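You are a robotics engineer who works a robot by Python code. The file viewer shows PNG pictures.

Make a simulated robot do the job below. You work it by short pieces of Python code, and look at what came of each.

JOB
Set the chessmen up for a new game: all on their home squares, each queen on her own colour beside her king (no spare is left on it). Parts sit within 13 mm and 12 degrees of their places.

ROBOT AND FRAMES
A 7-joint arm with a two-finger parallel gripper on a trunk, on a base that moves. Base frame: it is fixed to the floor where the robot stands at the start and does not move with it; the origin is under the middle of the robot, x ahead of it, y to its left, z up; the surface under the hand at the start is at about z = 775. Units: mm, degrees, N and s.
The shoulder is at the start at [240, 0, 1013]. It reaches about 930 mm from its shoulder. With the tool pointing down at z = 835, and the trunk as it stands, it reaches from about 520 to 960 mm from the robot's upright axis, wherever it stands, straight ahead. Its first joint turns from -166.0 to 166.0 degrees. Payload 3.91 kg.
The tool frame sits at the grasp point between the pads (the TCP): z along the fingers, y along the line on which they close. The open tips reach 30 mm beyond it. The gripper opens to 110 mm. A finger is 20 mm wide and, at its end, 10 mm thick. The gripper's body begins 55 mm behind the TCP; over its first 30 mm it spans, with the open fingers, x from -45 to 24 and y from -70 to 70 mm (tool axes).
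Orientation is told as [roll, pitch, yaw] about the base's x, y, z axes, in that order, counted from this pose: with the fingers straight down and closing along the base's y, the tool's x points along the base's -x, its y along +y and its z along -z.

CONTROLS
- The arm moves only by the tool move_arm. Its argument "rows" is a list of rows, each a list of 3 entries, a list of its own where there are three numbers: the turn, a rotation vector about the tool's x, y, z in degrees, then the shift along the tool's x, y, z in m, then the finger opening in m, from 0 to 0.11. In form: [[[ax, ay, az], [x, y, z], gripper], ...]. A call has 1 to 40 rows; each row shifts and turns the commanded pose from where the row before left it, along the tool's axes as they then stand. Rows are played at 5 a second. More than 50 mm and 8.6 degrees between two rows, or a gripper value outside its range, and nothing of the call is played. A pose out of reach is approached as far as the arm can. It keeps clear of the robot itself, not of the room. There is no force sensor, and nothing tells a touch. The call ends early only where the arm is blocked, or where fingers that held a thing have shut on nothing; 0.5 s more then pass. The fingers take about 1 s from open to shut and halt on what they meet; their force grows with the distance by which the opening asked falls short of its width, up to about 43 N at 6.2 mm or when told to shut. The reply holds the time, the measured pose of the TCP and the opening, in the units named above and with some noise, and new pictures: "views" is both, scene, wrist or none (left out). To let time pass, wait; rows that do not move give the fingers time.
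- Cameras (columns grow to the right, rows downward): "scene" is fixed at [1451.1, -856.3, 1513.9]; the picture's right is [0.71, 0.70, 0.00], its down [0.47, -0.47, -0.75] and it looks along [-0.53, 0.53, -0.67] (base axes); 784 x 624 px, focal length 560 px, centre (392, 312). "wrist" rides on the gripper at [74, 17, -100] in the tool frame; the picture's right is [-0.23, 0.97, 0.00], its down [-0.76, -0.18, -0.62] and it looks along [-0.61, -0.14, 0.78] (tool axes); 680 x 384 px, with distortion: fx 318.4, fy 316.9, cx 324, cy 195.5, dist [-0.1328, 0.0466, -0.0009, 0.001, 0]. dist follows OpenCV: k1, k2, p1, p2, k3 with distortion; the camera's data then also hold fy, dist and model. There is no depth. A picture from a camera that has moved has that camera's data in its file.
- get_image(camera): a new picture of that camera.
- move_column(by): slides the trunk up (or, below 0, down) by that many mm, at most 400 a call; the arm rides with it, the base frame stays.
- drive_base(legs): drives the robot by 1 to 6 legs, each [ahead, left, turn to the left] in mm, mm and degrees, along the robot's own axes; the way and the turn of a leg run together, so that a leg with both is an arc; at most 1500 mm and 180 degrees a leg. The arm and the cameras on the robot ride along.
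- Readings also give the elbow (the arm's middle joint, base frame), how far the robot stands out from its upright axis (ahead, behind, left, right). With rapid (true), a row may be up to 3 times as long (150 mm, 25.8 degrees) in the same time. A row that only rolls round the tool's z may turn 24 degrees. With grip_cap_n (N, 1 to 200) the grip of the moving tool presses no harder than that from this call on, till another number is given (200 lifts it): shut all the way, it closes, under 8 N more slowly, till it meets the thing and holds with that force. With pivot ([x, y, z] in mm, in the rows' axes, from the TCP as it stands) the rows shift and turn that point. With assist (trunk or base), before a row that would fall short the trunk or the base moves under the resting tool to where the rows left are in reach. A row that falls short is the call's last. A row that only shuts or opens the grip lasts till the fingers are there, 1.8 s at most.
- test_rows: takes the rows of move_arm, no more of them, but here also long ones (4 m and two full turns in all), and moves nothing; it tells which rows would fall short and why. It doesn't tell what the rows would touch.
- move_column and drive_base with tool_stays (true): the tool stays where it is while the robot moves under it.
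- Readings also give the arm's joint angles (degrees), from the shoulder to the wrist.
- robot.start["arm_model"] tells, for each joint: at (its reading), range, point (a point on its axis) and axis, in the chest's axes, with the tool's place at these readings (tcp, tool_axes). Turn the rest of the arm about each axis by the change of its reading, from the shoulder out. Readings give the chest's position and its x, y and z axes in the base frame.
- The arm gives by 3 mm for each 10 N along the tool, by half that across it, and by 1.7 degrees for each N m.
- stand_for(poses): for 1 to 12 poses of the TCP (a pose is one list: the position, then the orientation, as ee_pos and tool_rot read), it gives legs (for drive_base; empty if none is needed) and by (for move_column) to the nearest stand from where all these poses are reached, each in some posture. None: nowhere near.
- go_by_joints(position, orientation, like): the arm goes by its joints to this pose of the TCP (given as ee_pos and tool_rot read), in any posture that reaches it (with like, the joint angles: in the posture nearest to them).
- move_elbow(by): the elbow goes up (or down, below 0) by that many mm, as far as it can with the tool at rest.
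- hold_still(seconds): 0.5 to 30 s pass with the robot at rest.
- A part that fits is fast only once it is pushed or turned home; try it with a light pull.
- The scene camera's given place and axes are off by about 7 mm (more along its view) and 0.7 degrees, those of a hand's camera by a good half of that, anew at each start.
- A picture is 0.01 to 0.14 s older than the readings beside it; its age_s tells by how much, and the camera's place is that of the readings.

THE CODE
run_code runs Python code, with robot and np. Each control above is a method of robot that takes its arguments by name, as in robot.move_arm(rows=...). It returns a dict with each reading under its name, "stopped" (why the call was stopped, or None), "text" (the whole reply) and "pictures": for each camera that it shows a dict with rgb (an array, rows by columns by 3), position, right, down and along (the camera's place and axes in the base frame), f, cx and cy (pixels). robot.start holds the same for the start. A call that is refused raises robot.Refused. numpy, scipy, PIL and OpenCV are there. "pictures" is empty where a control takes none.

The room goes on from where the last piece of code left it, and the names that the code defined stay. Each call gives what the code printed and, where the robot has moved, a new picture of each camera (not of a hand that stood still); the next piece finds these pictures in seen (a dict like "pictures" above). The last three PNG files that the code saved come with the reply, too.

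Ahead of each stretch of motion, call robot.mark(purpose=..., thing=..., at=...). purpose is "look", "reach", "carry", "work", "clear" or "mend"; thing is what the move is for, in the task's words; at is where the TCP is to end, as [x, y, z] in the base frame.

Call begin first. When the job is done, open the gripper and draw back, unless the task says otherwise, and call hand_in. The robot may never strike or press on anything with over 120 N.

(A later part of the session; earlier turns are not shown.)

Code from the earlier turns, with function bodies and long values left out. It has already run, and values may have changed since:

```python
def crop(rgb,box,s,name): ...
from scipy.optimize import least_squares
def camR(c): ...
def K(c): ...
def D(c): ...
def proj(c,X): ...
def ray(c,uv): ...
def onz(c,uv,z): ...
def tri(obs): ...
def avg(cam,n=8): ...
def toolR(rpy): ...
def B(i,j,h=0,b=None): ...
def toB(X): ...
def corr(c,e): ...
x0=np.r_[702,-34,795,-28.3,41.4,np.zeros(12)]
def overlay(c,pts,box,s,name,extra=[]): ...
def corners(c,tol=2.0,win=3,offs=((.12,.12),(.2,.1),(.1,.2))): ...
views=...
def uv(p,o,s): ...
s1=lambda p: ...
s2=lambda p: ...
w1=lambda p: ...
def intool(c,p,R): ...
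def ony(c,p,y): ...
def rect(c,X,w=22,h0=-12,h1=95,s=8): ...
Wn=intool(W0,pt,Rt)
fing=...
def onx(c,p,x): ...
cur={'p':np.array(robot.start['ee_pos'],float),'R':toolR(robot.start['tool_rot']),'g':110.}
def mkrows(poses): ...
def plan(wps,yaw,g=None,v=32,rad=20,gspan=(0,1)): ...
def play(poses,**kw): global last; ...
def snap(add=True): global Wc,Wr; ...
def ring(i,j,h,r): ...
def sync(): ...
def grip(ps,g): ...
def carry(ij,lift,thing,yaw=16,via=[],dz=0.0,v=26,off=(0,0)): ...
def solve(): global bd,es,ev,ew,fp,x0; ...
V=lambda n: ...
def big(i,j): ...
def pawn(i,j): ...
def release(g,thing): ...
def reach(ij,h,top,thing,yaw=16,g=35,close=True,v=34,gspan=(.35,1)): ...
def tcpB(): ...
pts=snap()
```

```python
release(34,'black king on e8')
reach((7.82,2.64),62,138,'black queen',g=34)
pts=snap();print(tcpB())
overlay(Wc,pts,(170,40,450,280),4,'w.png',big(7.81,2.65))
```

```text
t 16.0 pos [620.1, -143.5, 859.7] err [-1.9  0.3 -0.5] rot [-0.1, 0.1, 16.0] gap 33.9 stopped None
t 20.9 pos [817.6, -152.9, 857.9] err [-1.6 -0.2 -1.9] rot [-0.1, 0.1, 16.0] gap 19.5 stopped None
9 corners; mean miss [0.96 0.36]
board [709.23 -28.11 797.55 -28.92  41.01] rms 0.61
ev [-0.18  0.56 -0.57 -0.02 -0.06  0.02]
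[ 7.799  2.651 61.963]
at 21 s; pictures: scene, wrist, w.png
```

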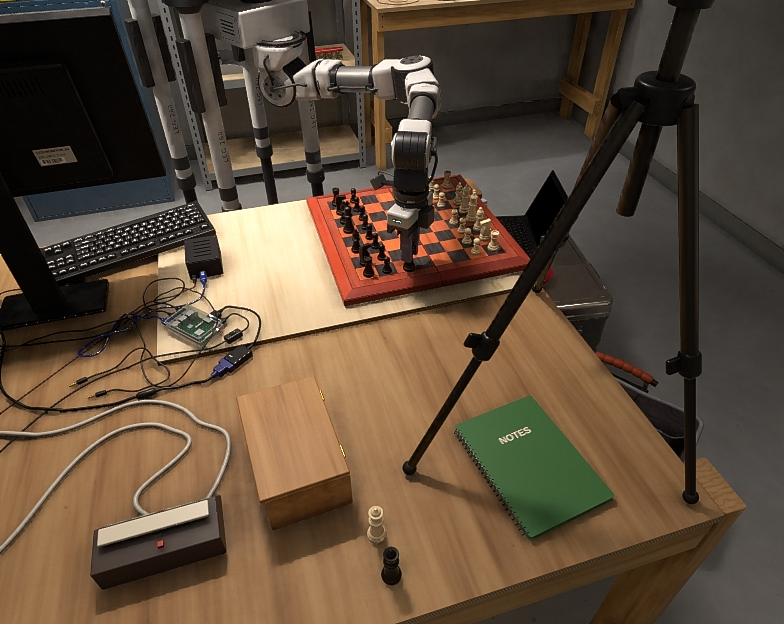

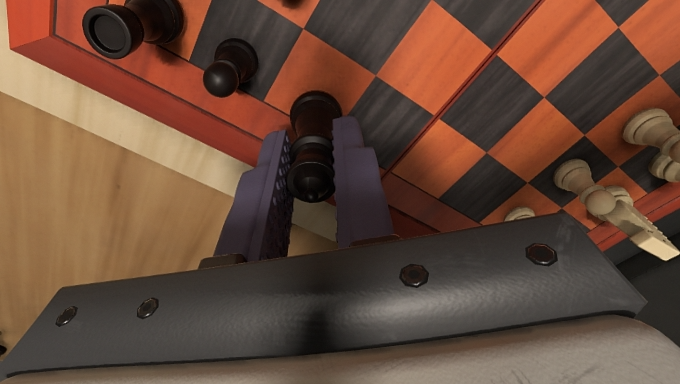

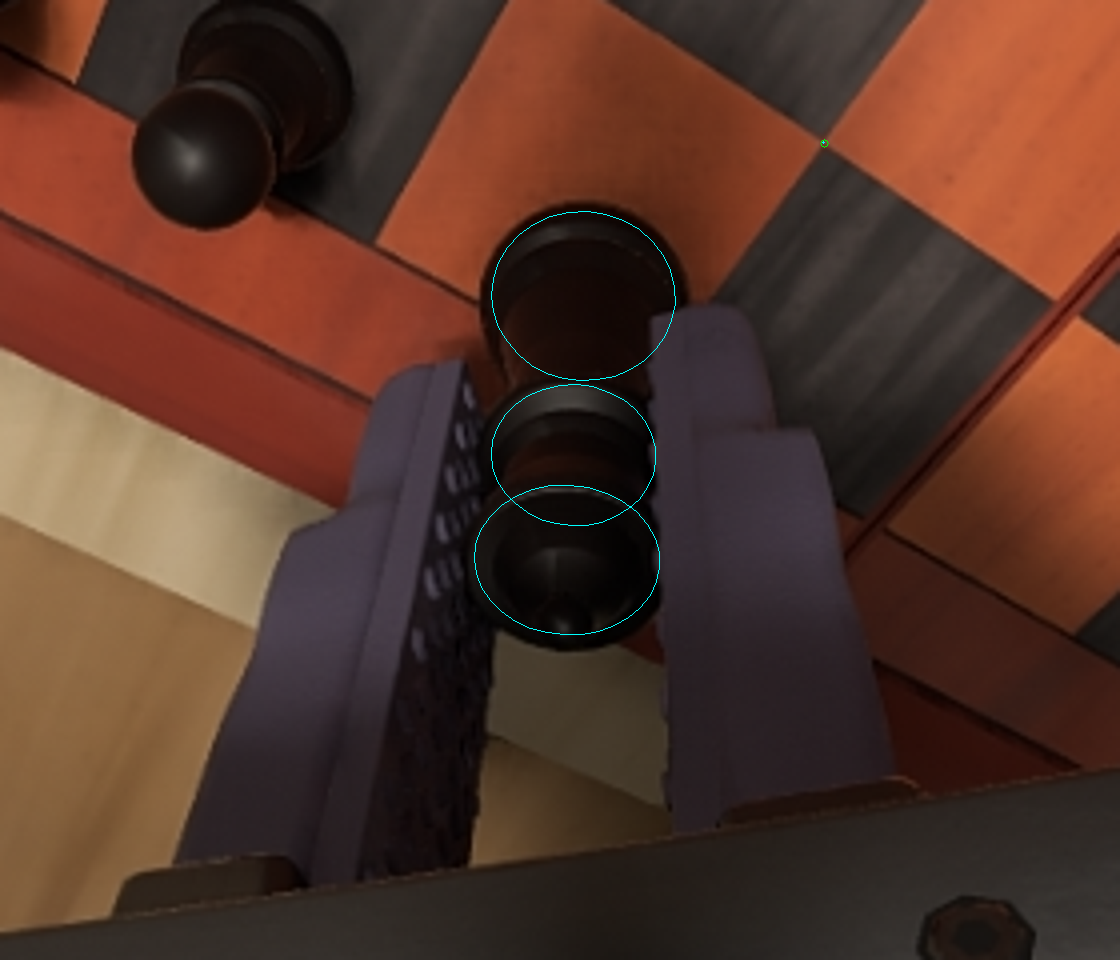

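```python
carry((4.5,.5),76,'black queen to d8',v=30)
pts=snap();print(tcpB())
overlay(Wc,pts,(170,40,450,280),4,'w.png',big(4.5,.5))
def big(i,j): return [ring(i,j,1.5,13.3),ring(i,j,41,9.7),ring(i,j,60.5,9.5)]
overlay(V(1),{},(390,120,470,210),12,'b.png',big(4.44,7.5)+big(3.5,7.5))
overlay(V(0),{},(445,175,495,230),18,'c.png',big(4.44,7.5)+big(3.5,7.5))
```

```text
t 24.4 pos [656.1, -162.6, 859.6] err [-1.7  1.1 -0.2] rot [-0.1, 0.1, 15.9] gap 19.5 stopped None
10 corners; mean miss [1.5  2.41]
board [709.19 -28.25 797.36 -28.93  41.02] rms 0.63
ev [ 1.02  1.18  0.03 -0.01  0.06 -0.03]
[ 4.468  0.53  62.088]
at 24 s; pictures: scene, wrist, w.png, b.png, c.png
```

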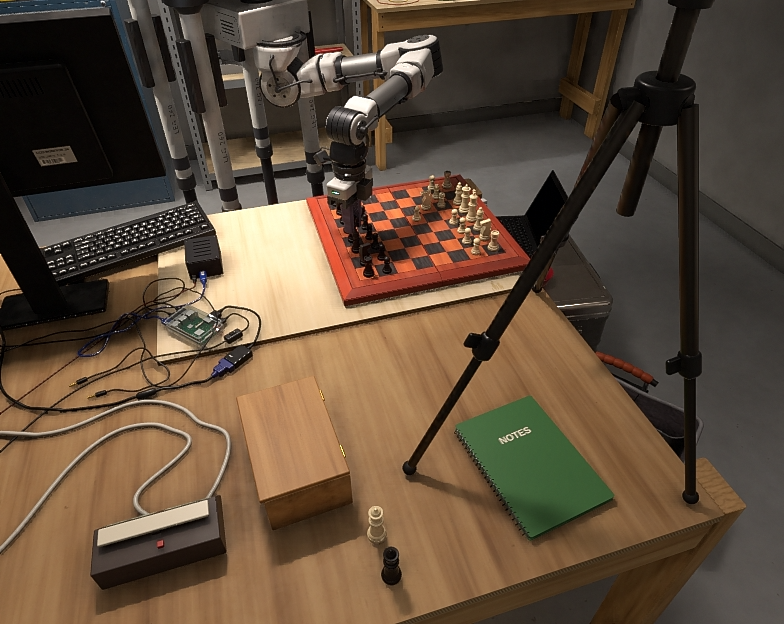

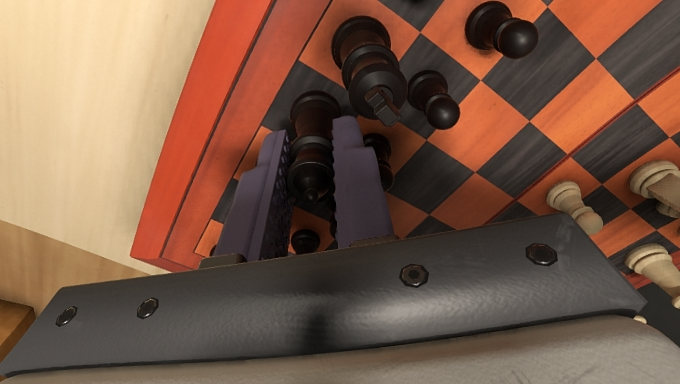

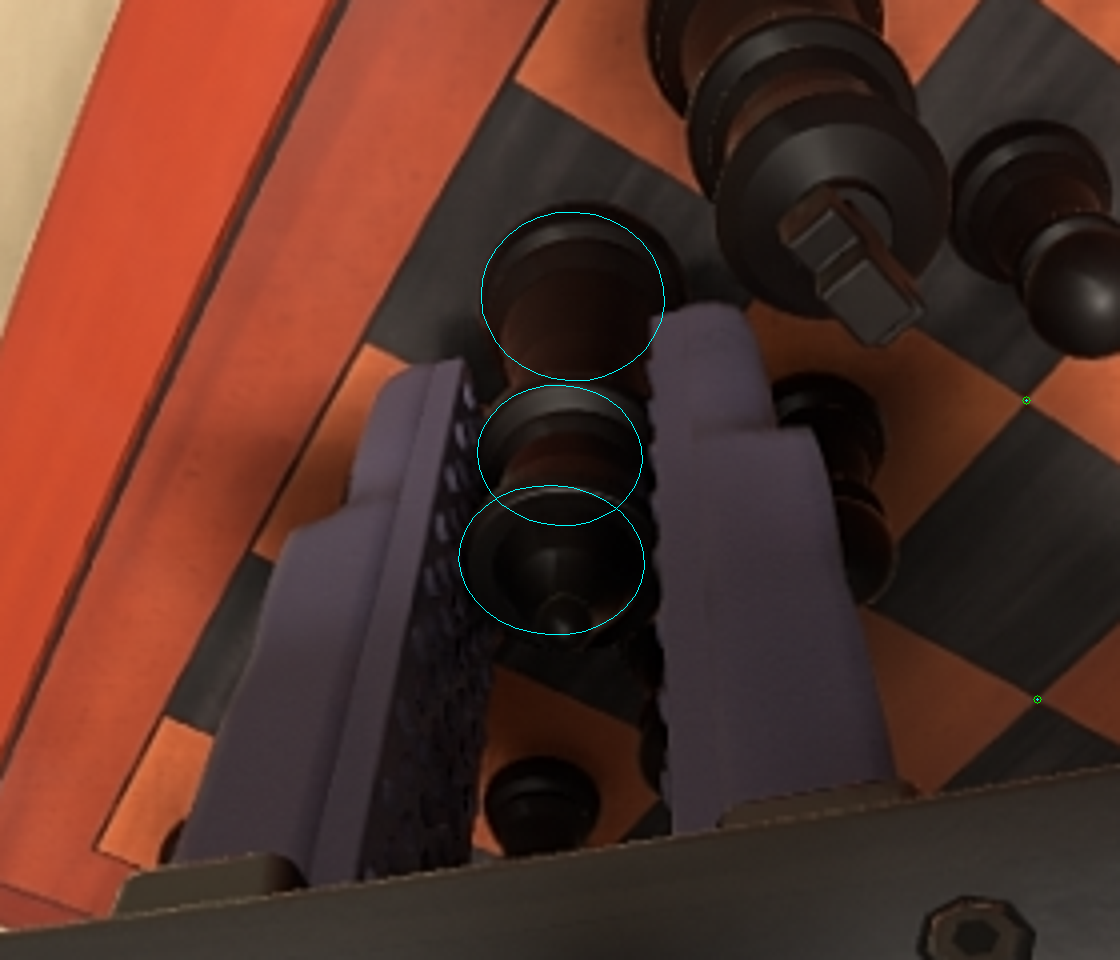

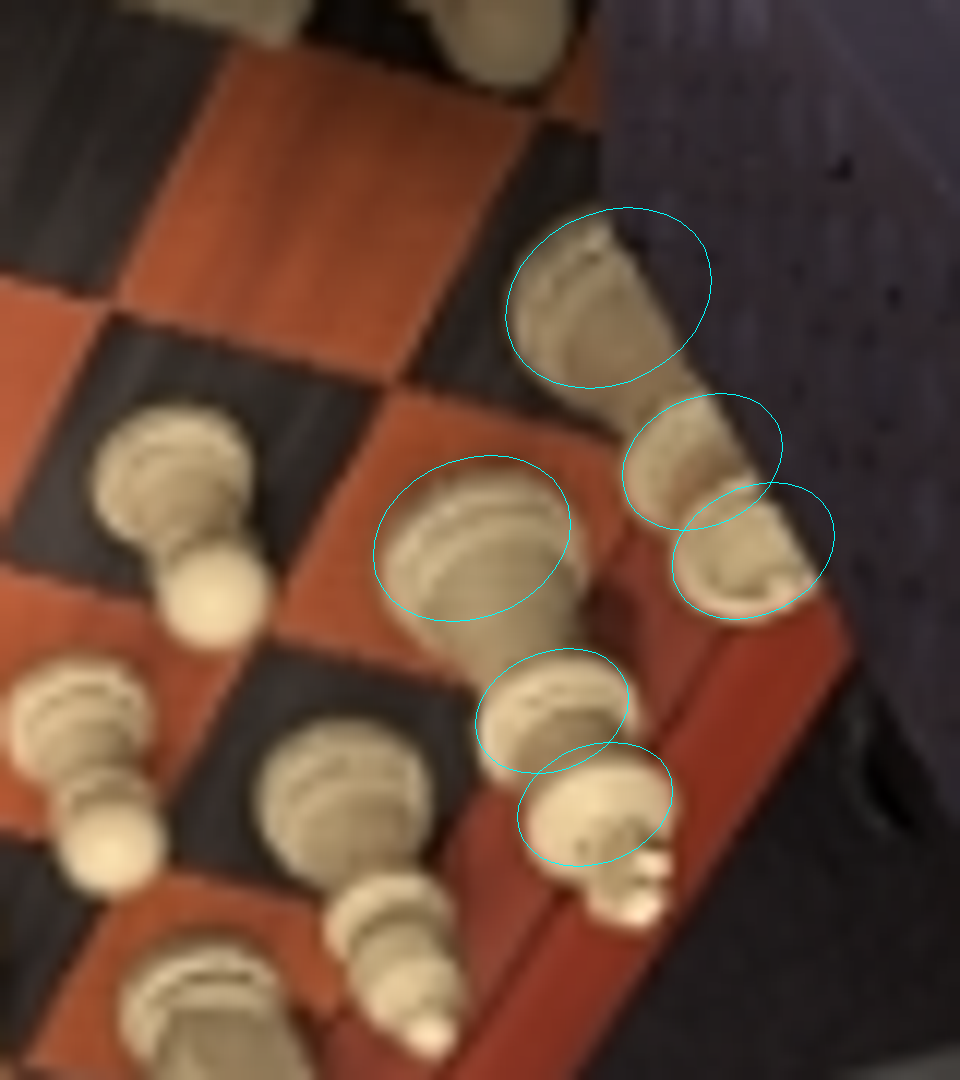

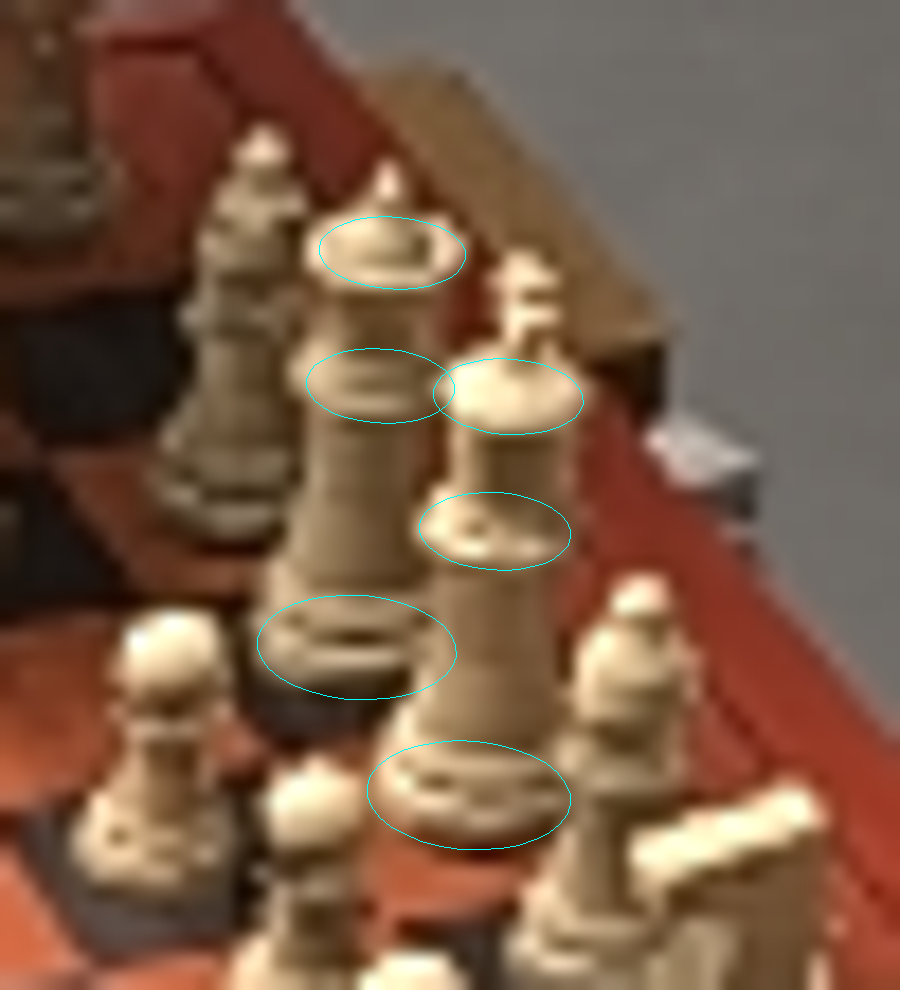

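```python
release(33,'black queen on d8')
reach((3.49,7.47),62,138,'white queen on e1',g=33,v=40)
pts=snap();print(tcpB())
overlay(Wc,pts,(170,40,450,280),4,'w.png',big(3.47,7.49))
```

```text
t 25.1 pos [655.9, -162.6, 859.5] err [-1.9  1.1 -0.3] rot [-0.1, 0.1, 15.9] gap 32.8 stopped None
t 30.2 pos [760.0, 106.8, 860.0] err [0.3 0.4 0.6] rot [-0.1, 0.2, 15.9] gap 19.3 stopped None
9 corners; mean miss [-1.86 -1.14]
board [709.54 -28.08 797.07 -29.01  41.08] rms 0.62
ev [-0.62 -0.23 -0.45 -0.03 -0.05  0.08]
[ 3.467  7.508 62.044]
at 30 s; pictures: scene, wrist, w.png
```

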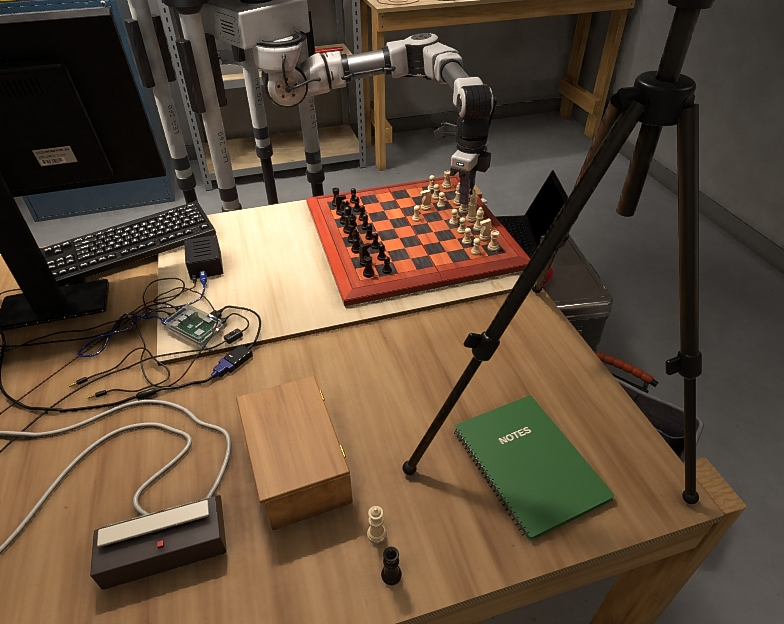

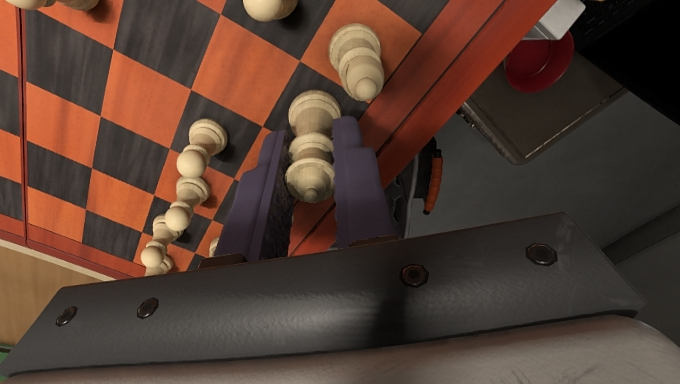

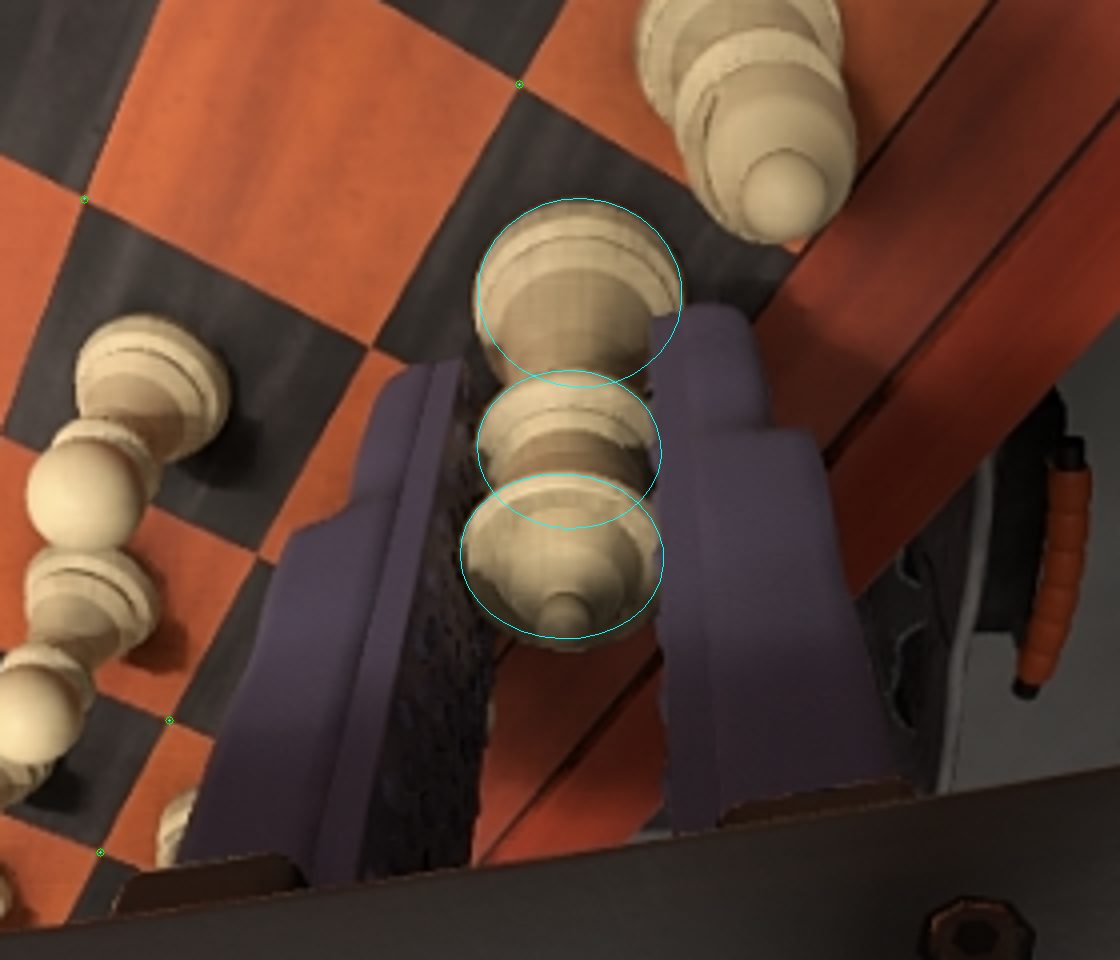

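```python
carry((3.52,6.38),16,'white queen to e2, to free e1 for the king',v=16)
PQ=cur['p'].copy()
pts=snap();print(tcpB())
overlay(Wc,pts,(170,40,450,280),4,'w.png',big(3.5,6.4)+big(4.47,7.51))
```

```text
t 32.0 pos [739.7, 67.0, 859.2] err [-0.   0.  -0.2] rot [0.0, 0.2, 16.0] gap 19.2 stopped None
11 corners; mean miss [0.97 1.11]
board [709.51 -28.17 797.01 -29.01  41.07] rms 0.62
ev [ 0.45  0.54 -0.35  0.   -0.05  0.07]
[ 3.512  6.409 61.996]
at 32 s; pictures: scene, wrist, w.png
```

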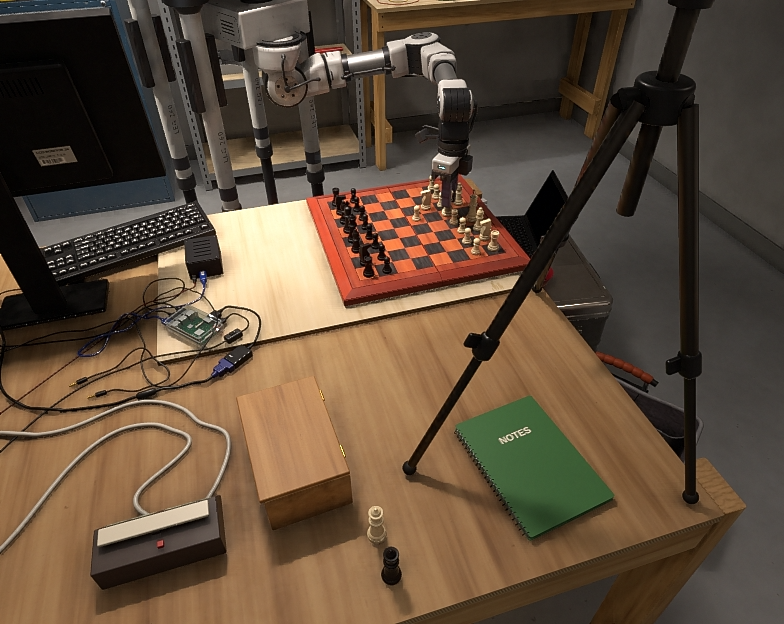

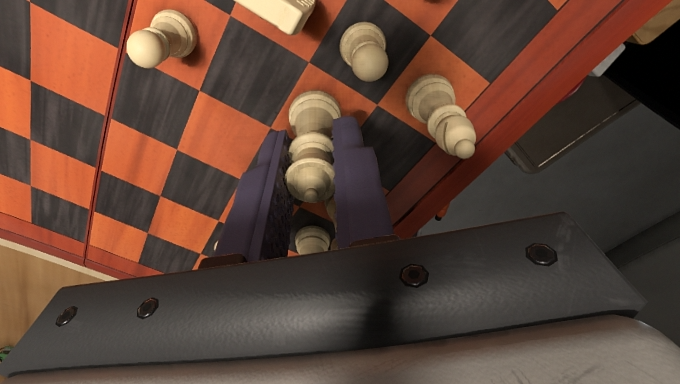

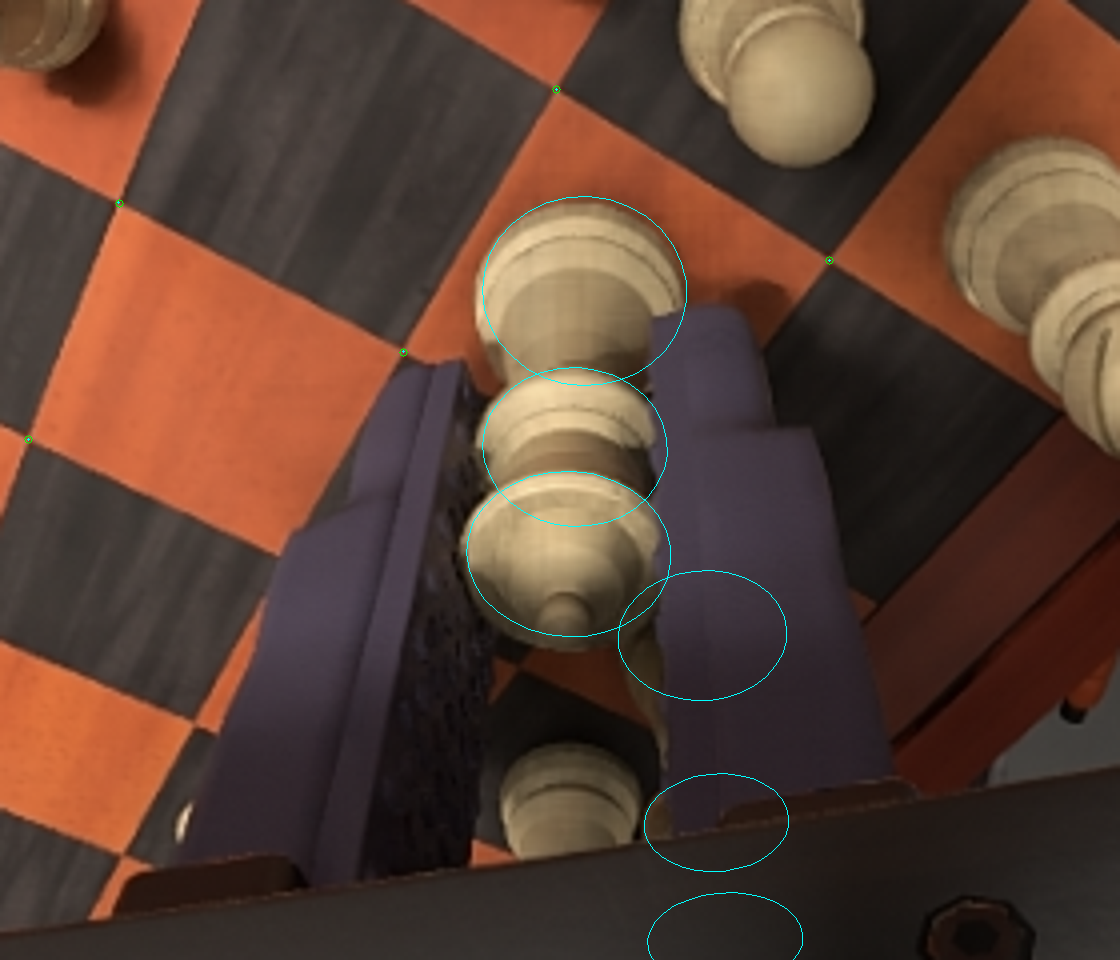

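```python
release(33,'white queen parked on e2')
reach((4.49,7.49),62,122,'white king on d1',g=33,v=28)
pts=snap();print(tcpB())
overlay(Wc,pts,(170,0,450,280),4,'w.png',big(3.51,6.4)+big(4.47,7.51))
```

```text
t 32.8 pos [739.7, 66.9, 859.2] err [-0.  -0.1 -0.2] rot [0.0, 0.2, 15.9] gap 33.1 stopped None
t 36.6 pos [797.3, 88.4, 858.1] err [ 0.7  1.  -0.9] rot [0.0, 0.2, 16.0] gap 18.7 stopped None
6 corners; mean miss [2.53 1.11]
board [709.37 -28.3  797.17 -29.    41.04] rms 0.62
ev [ 0.49  0.19  0.5   0.03 -0.13  0.05]
[ 4.497  7.52  61.282]
at 37 s; pictures: scene, wrist, w.png
```

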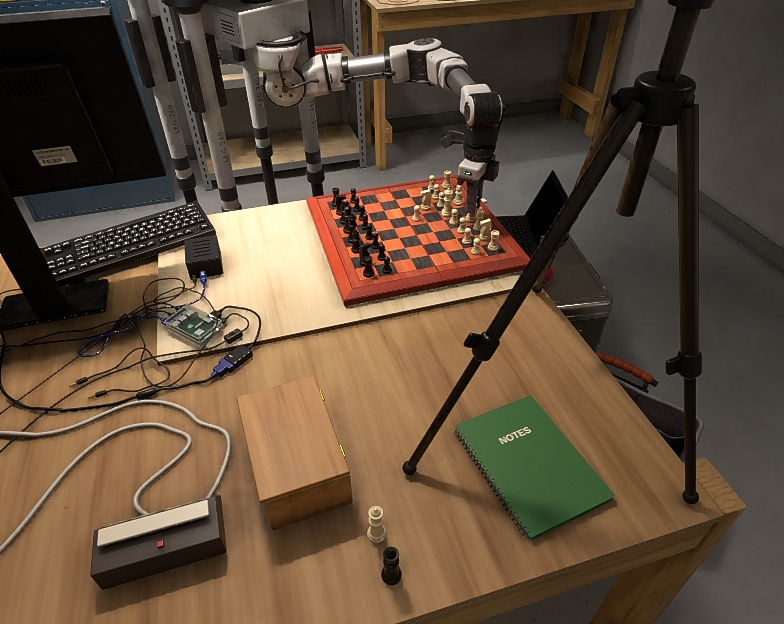

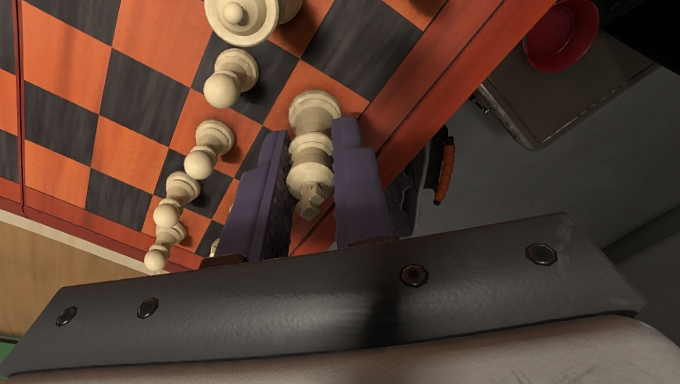

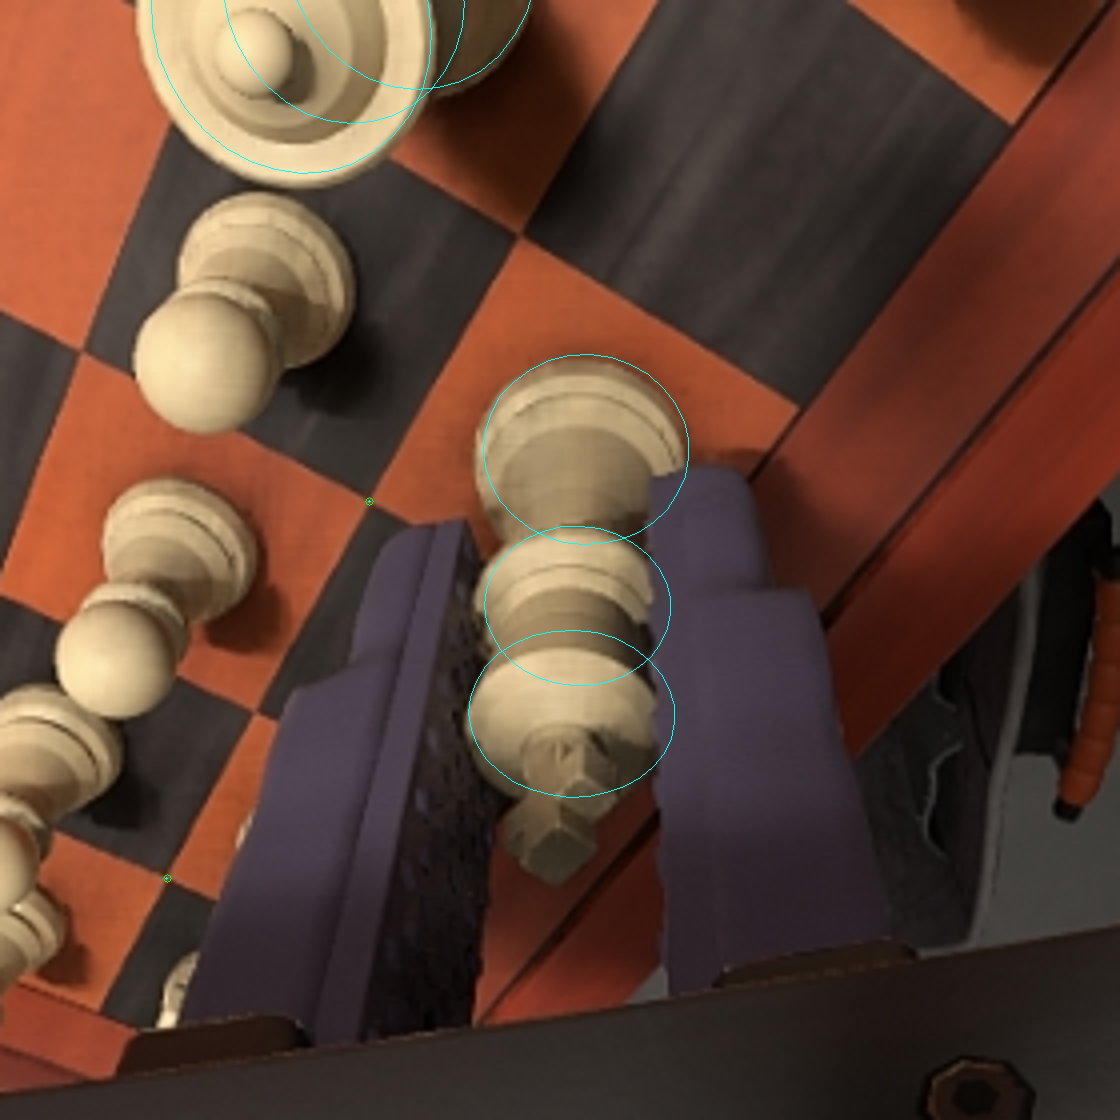

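```python
carry((3.52,7.48),16,'white king to e1',v=16,dz=-0.2)
pts=snap();print(tcpB())
overlay(Wc,pts,(120,0,450,280),4,'w.png',big(3.51,6.4)+big(3.5,7.5))
```

```text
t 38.4 pos [762.1, 106.3, 859.5] err [0.7 0.1 0.7] rot [0.0, 0.2, 16.0] gap 18.7 stopped None
8 corners; mean miss [ 0.29 -0.95]
board [709.37 -28.28 797.27 -29.    41.04] rms 0.61
ev [-0.21 -0.44  0.46 -0.07 -0.03  0.04]
[ 3.521  7.521 61.475]
at 38 s; pictures: scene, wrist, w.png
```

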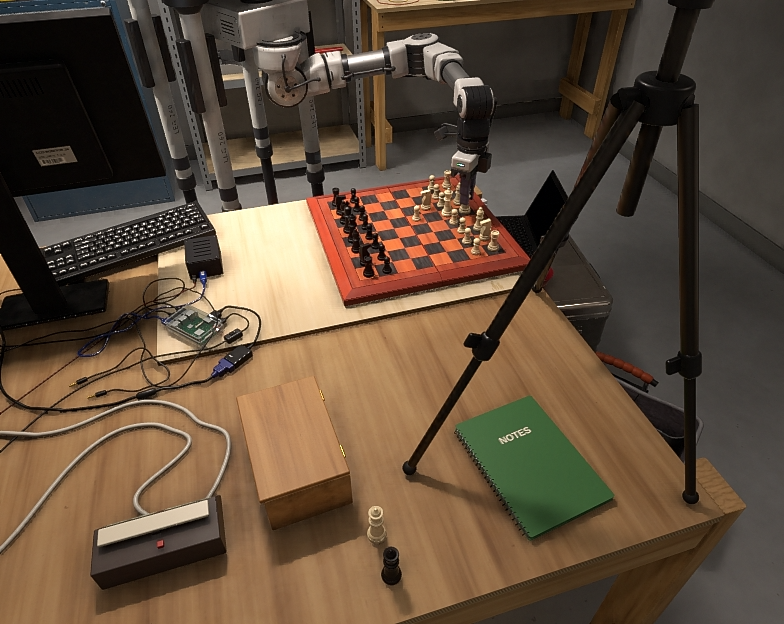

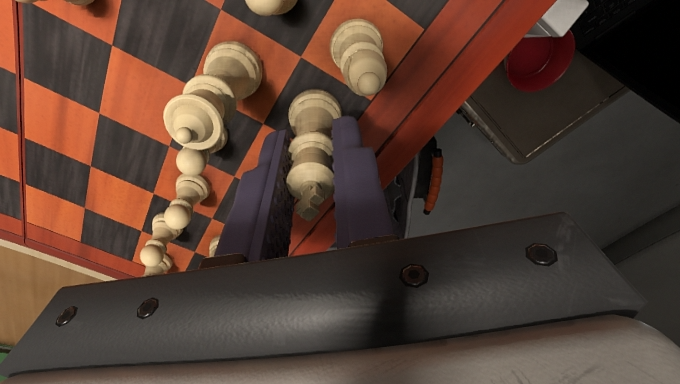

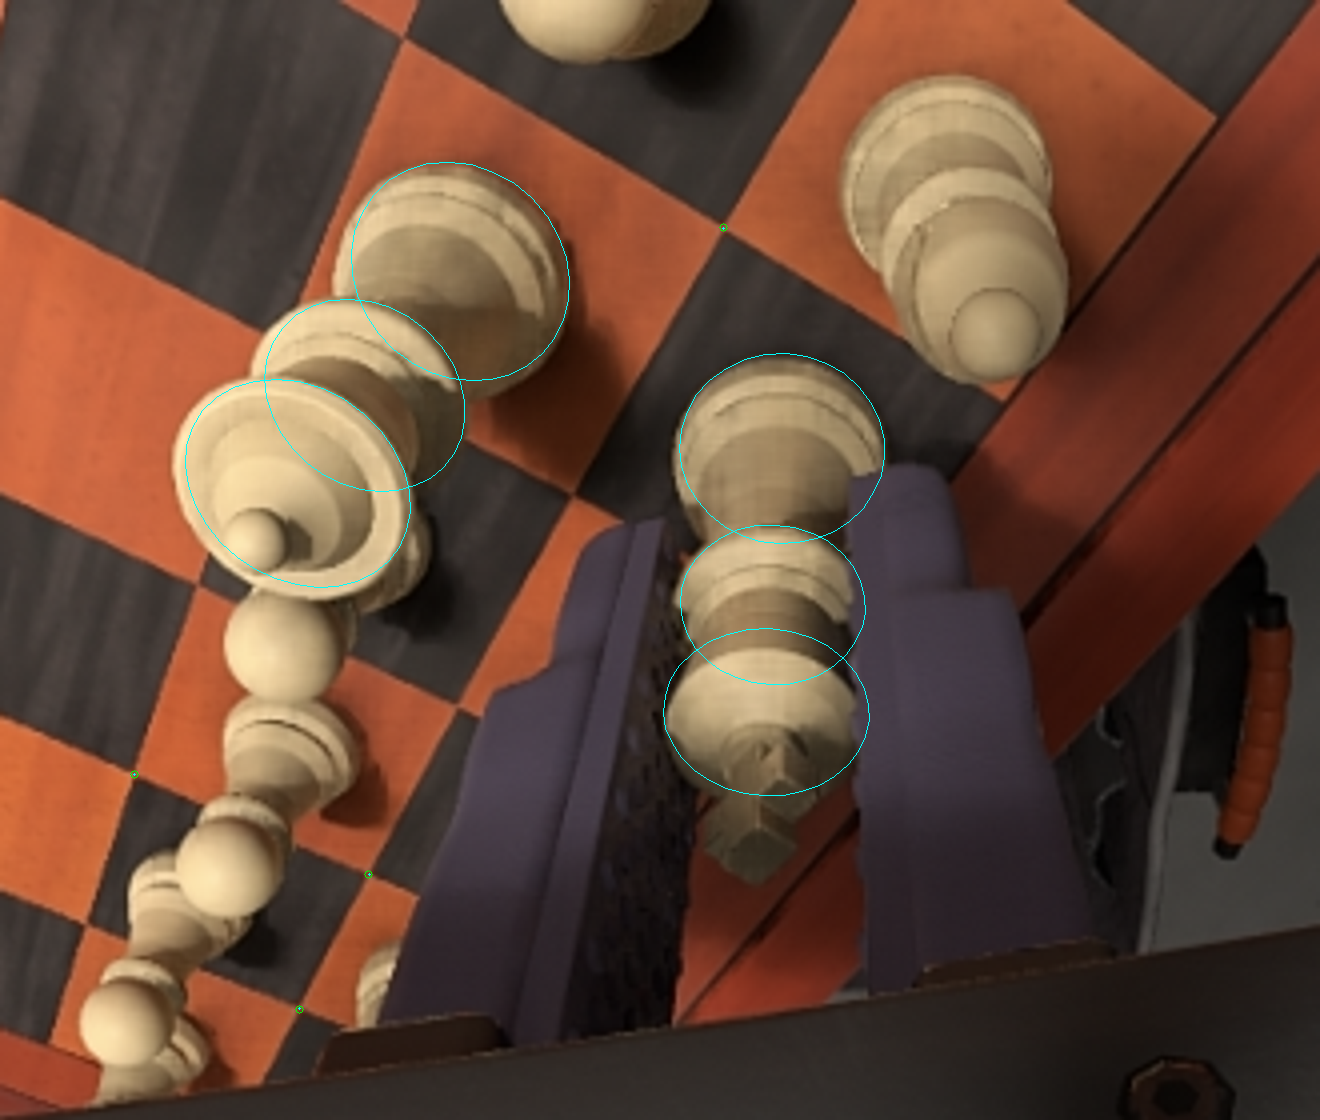

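```python
release(33,'white king on e1')
reach((3.53,6.37),62,132,'white queen on e2',g=33,v=28)
pts=snap();print(tcpB())
overlay(Wc,pts,(100,0,500,280),3.5,'w.png',big(3.52,6.39)+big(3.5,7.5)+pawn(3.49,4.52))
```

```text
t 39.2 pos [762.0, 106.2, 859.3] err [0.6 0.  0.5] rot [0.0, 0.2, 16.0] gap 32.9 stopped None
t 43.2 pos [739.4, 65.9, 859.7] err [-0.2 -0.2  0.4] rot [0.0, 0.2, 15.9] gap 19.4 stopped None
11 corners; mean miss [-0.1  -0.39]
board [709.37 -28.26 797.34 -28.99  41.04] rms 0.61
ev [-0.27 -0.4   0.42  0.03 -0.01  0.  ]
[ 3.523  6.397 61.923]
at 43 s; pictures: scene, wrist, w.png
```

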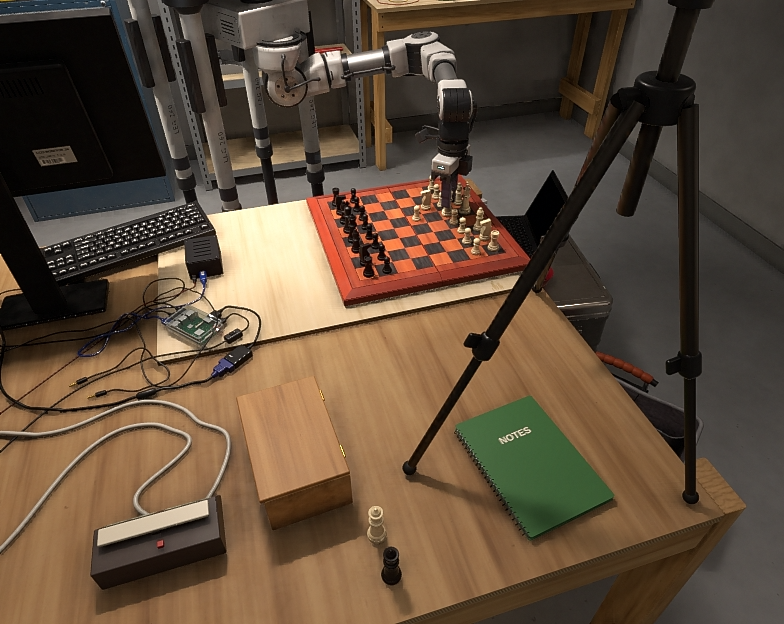

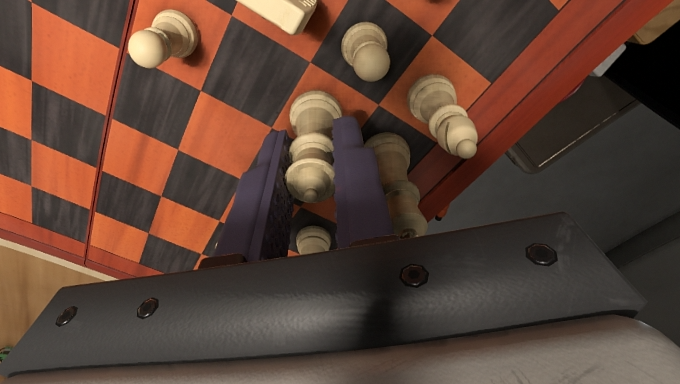

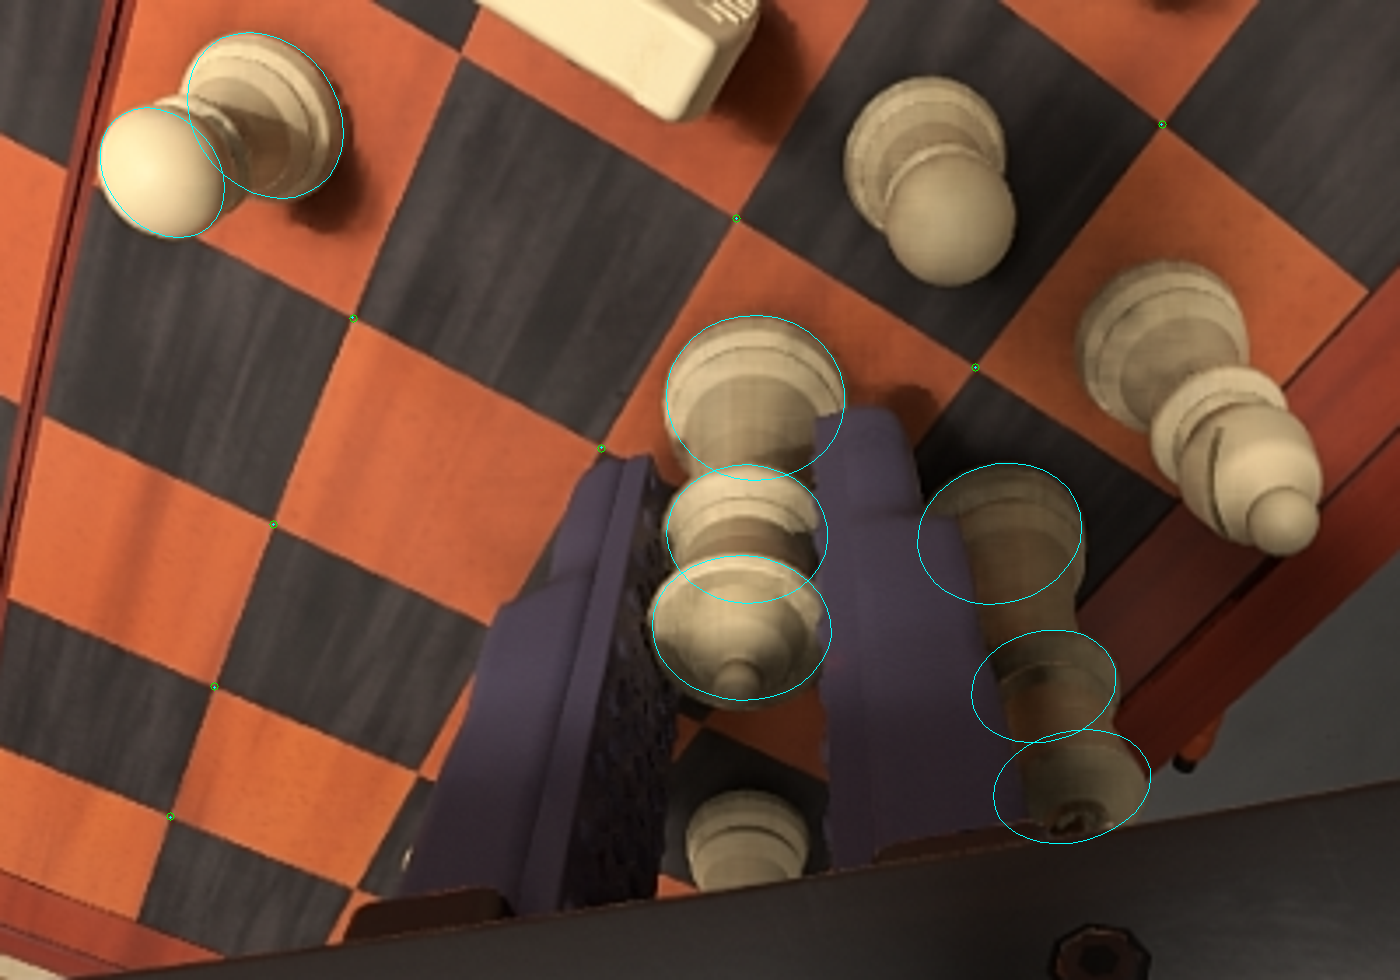

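```python
carry((4.5,7.47),64,'white queen to d1',via=[(4.3,6.72)],v=24,dz=0.3)
pts=snap();print(tcpB())
overlay(Wc,pts,(120,0,450,280),4,'w.png',big(4.5,7.5)+big(3.5,7.5))
```

```text
t 45.9 pos [795.9, 85.8, 859.1] err [-0.4 -0.6 -0.5] rot [0.0, 0.2, 15.9] gap 19.3 stopped None
6 corners; mean miss [-1.28 -3.83]
board [709.56 -28.22 797.22 -29.03  41.07] rms 0.62
ev [-0.24 -1.49 -0.79 -0.07 -0.01  0.06]
[ 4.48   7.494 61.815]
at 46 s; pictures: scene, wrist, w.png
```

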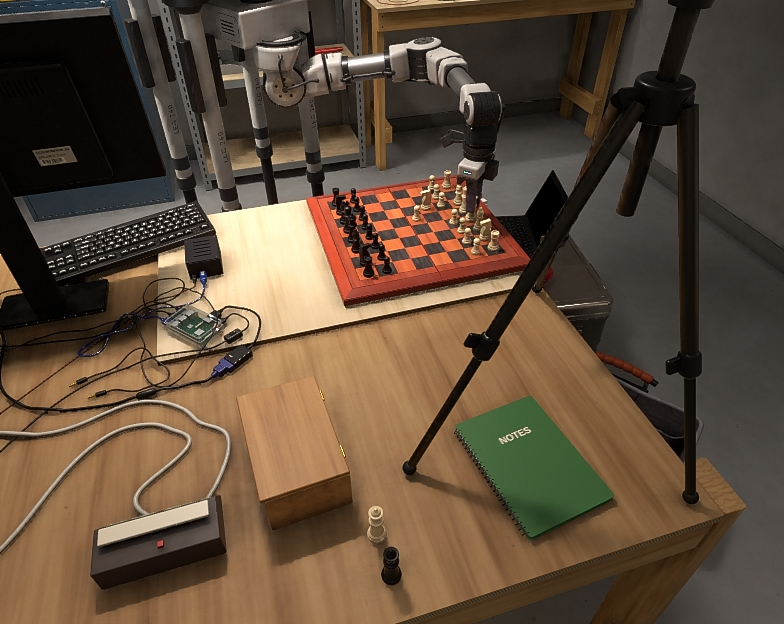

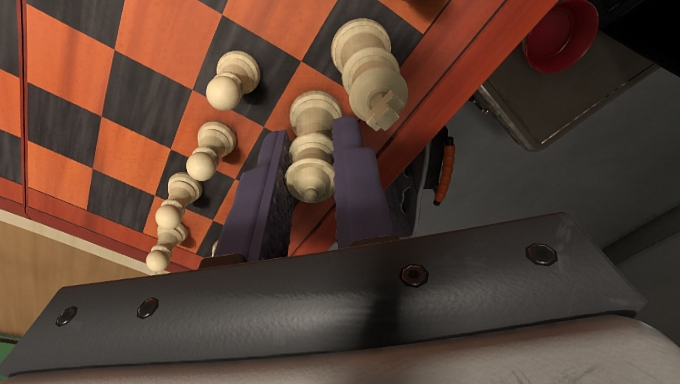

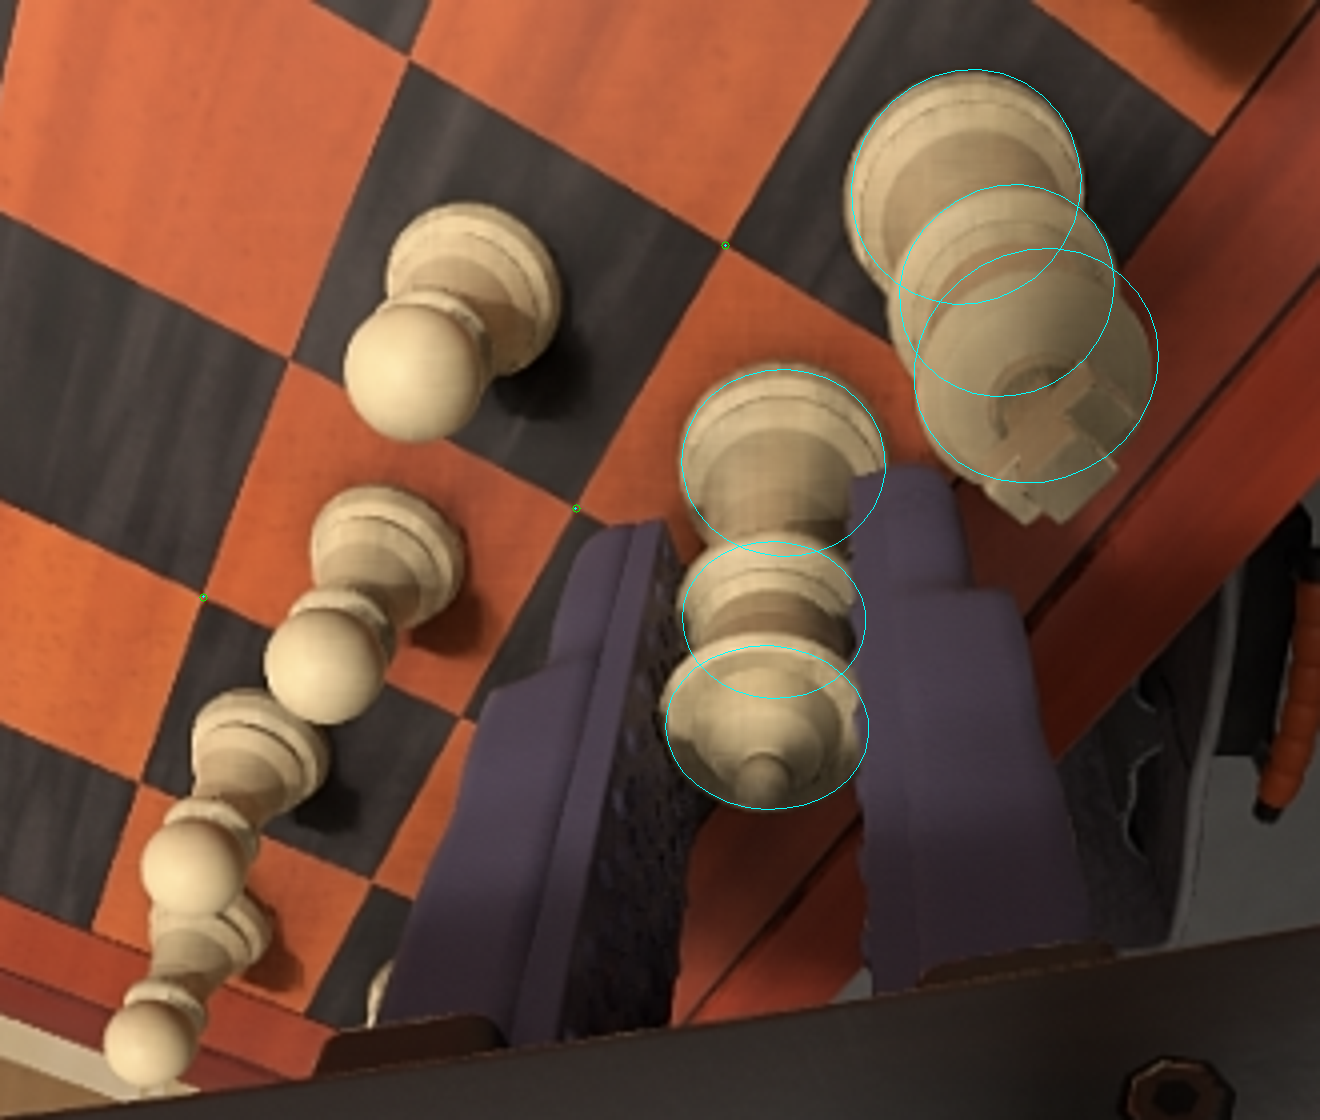

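```python
release(33,'white queen on d1')
T=B(3.50,4.50,47);robot.mark(purpose='reach',thing='white pawn on e4',at=T.tolist())
play(grip(plan([np.r_[cur['p'][:2],bd[2]+136],B(3.5,4.5,105),T],16,g=29,v=32,rad=22,gspan=(.4,1)),0))
pts=snap();print(tcpB())
def knight(i,j,a=0):
    c,s=np.cos(np.radians(a)),np.sin(np.radians(a))
    q=np.array([(-4.5,-17),(4.5,-17),(4.5,5),(-4.5,5),(-4.5,-17)])/41.
    return [ring(i,j,1.5,11.7),B(i+q[:,0]*c-q[:,1]*s,j+q[:,0]*s+q[:,1]*c,np.array([44,44,50,50,44]))]
overlay(Wc,pts,(220,0,550,280),4,'w.png',pawn(3.49,4.52)+knight(2.5,5.5))
```

```text
t 46.7 pos [795.9, 85.7, 859.1] err [-0.4 -0.7 -0.5] rot [0.0, 0.2, 15.9] gap 33.1 stopped None
t 51.3 pos [701.9, -0.0, 844.4] err [0.3 0.3 0.2] rot [0.0, 0.2, 16.0] gap 13.2 stopped None
12 corners; mean miss [-1.35  2.46]
board [709.53 -28.19 797.08 -29.03  41.08] rms 0.63
ev [-0.28  1.49 -0.7  -0.06  0.05  0.06]
[ 3.498  4.538 46.79 ]
at 51 s; pictures: scene, wrist, w.png
```

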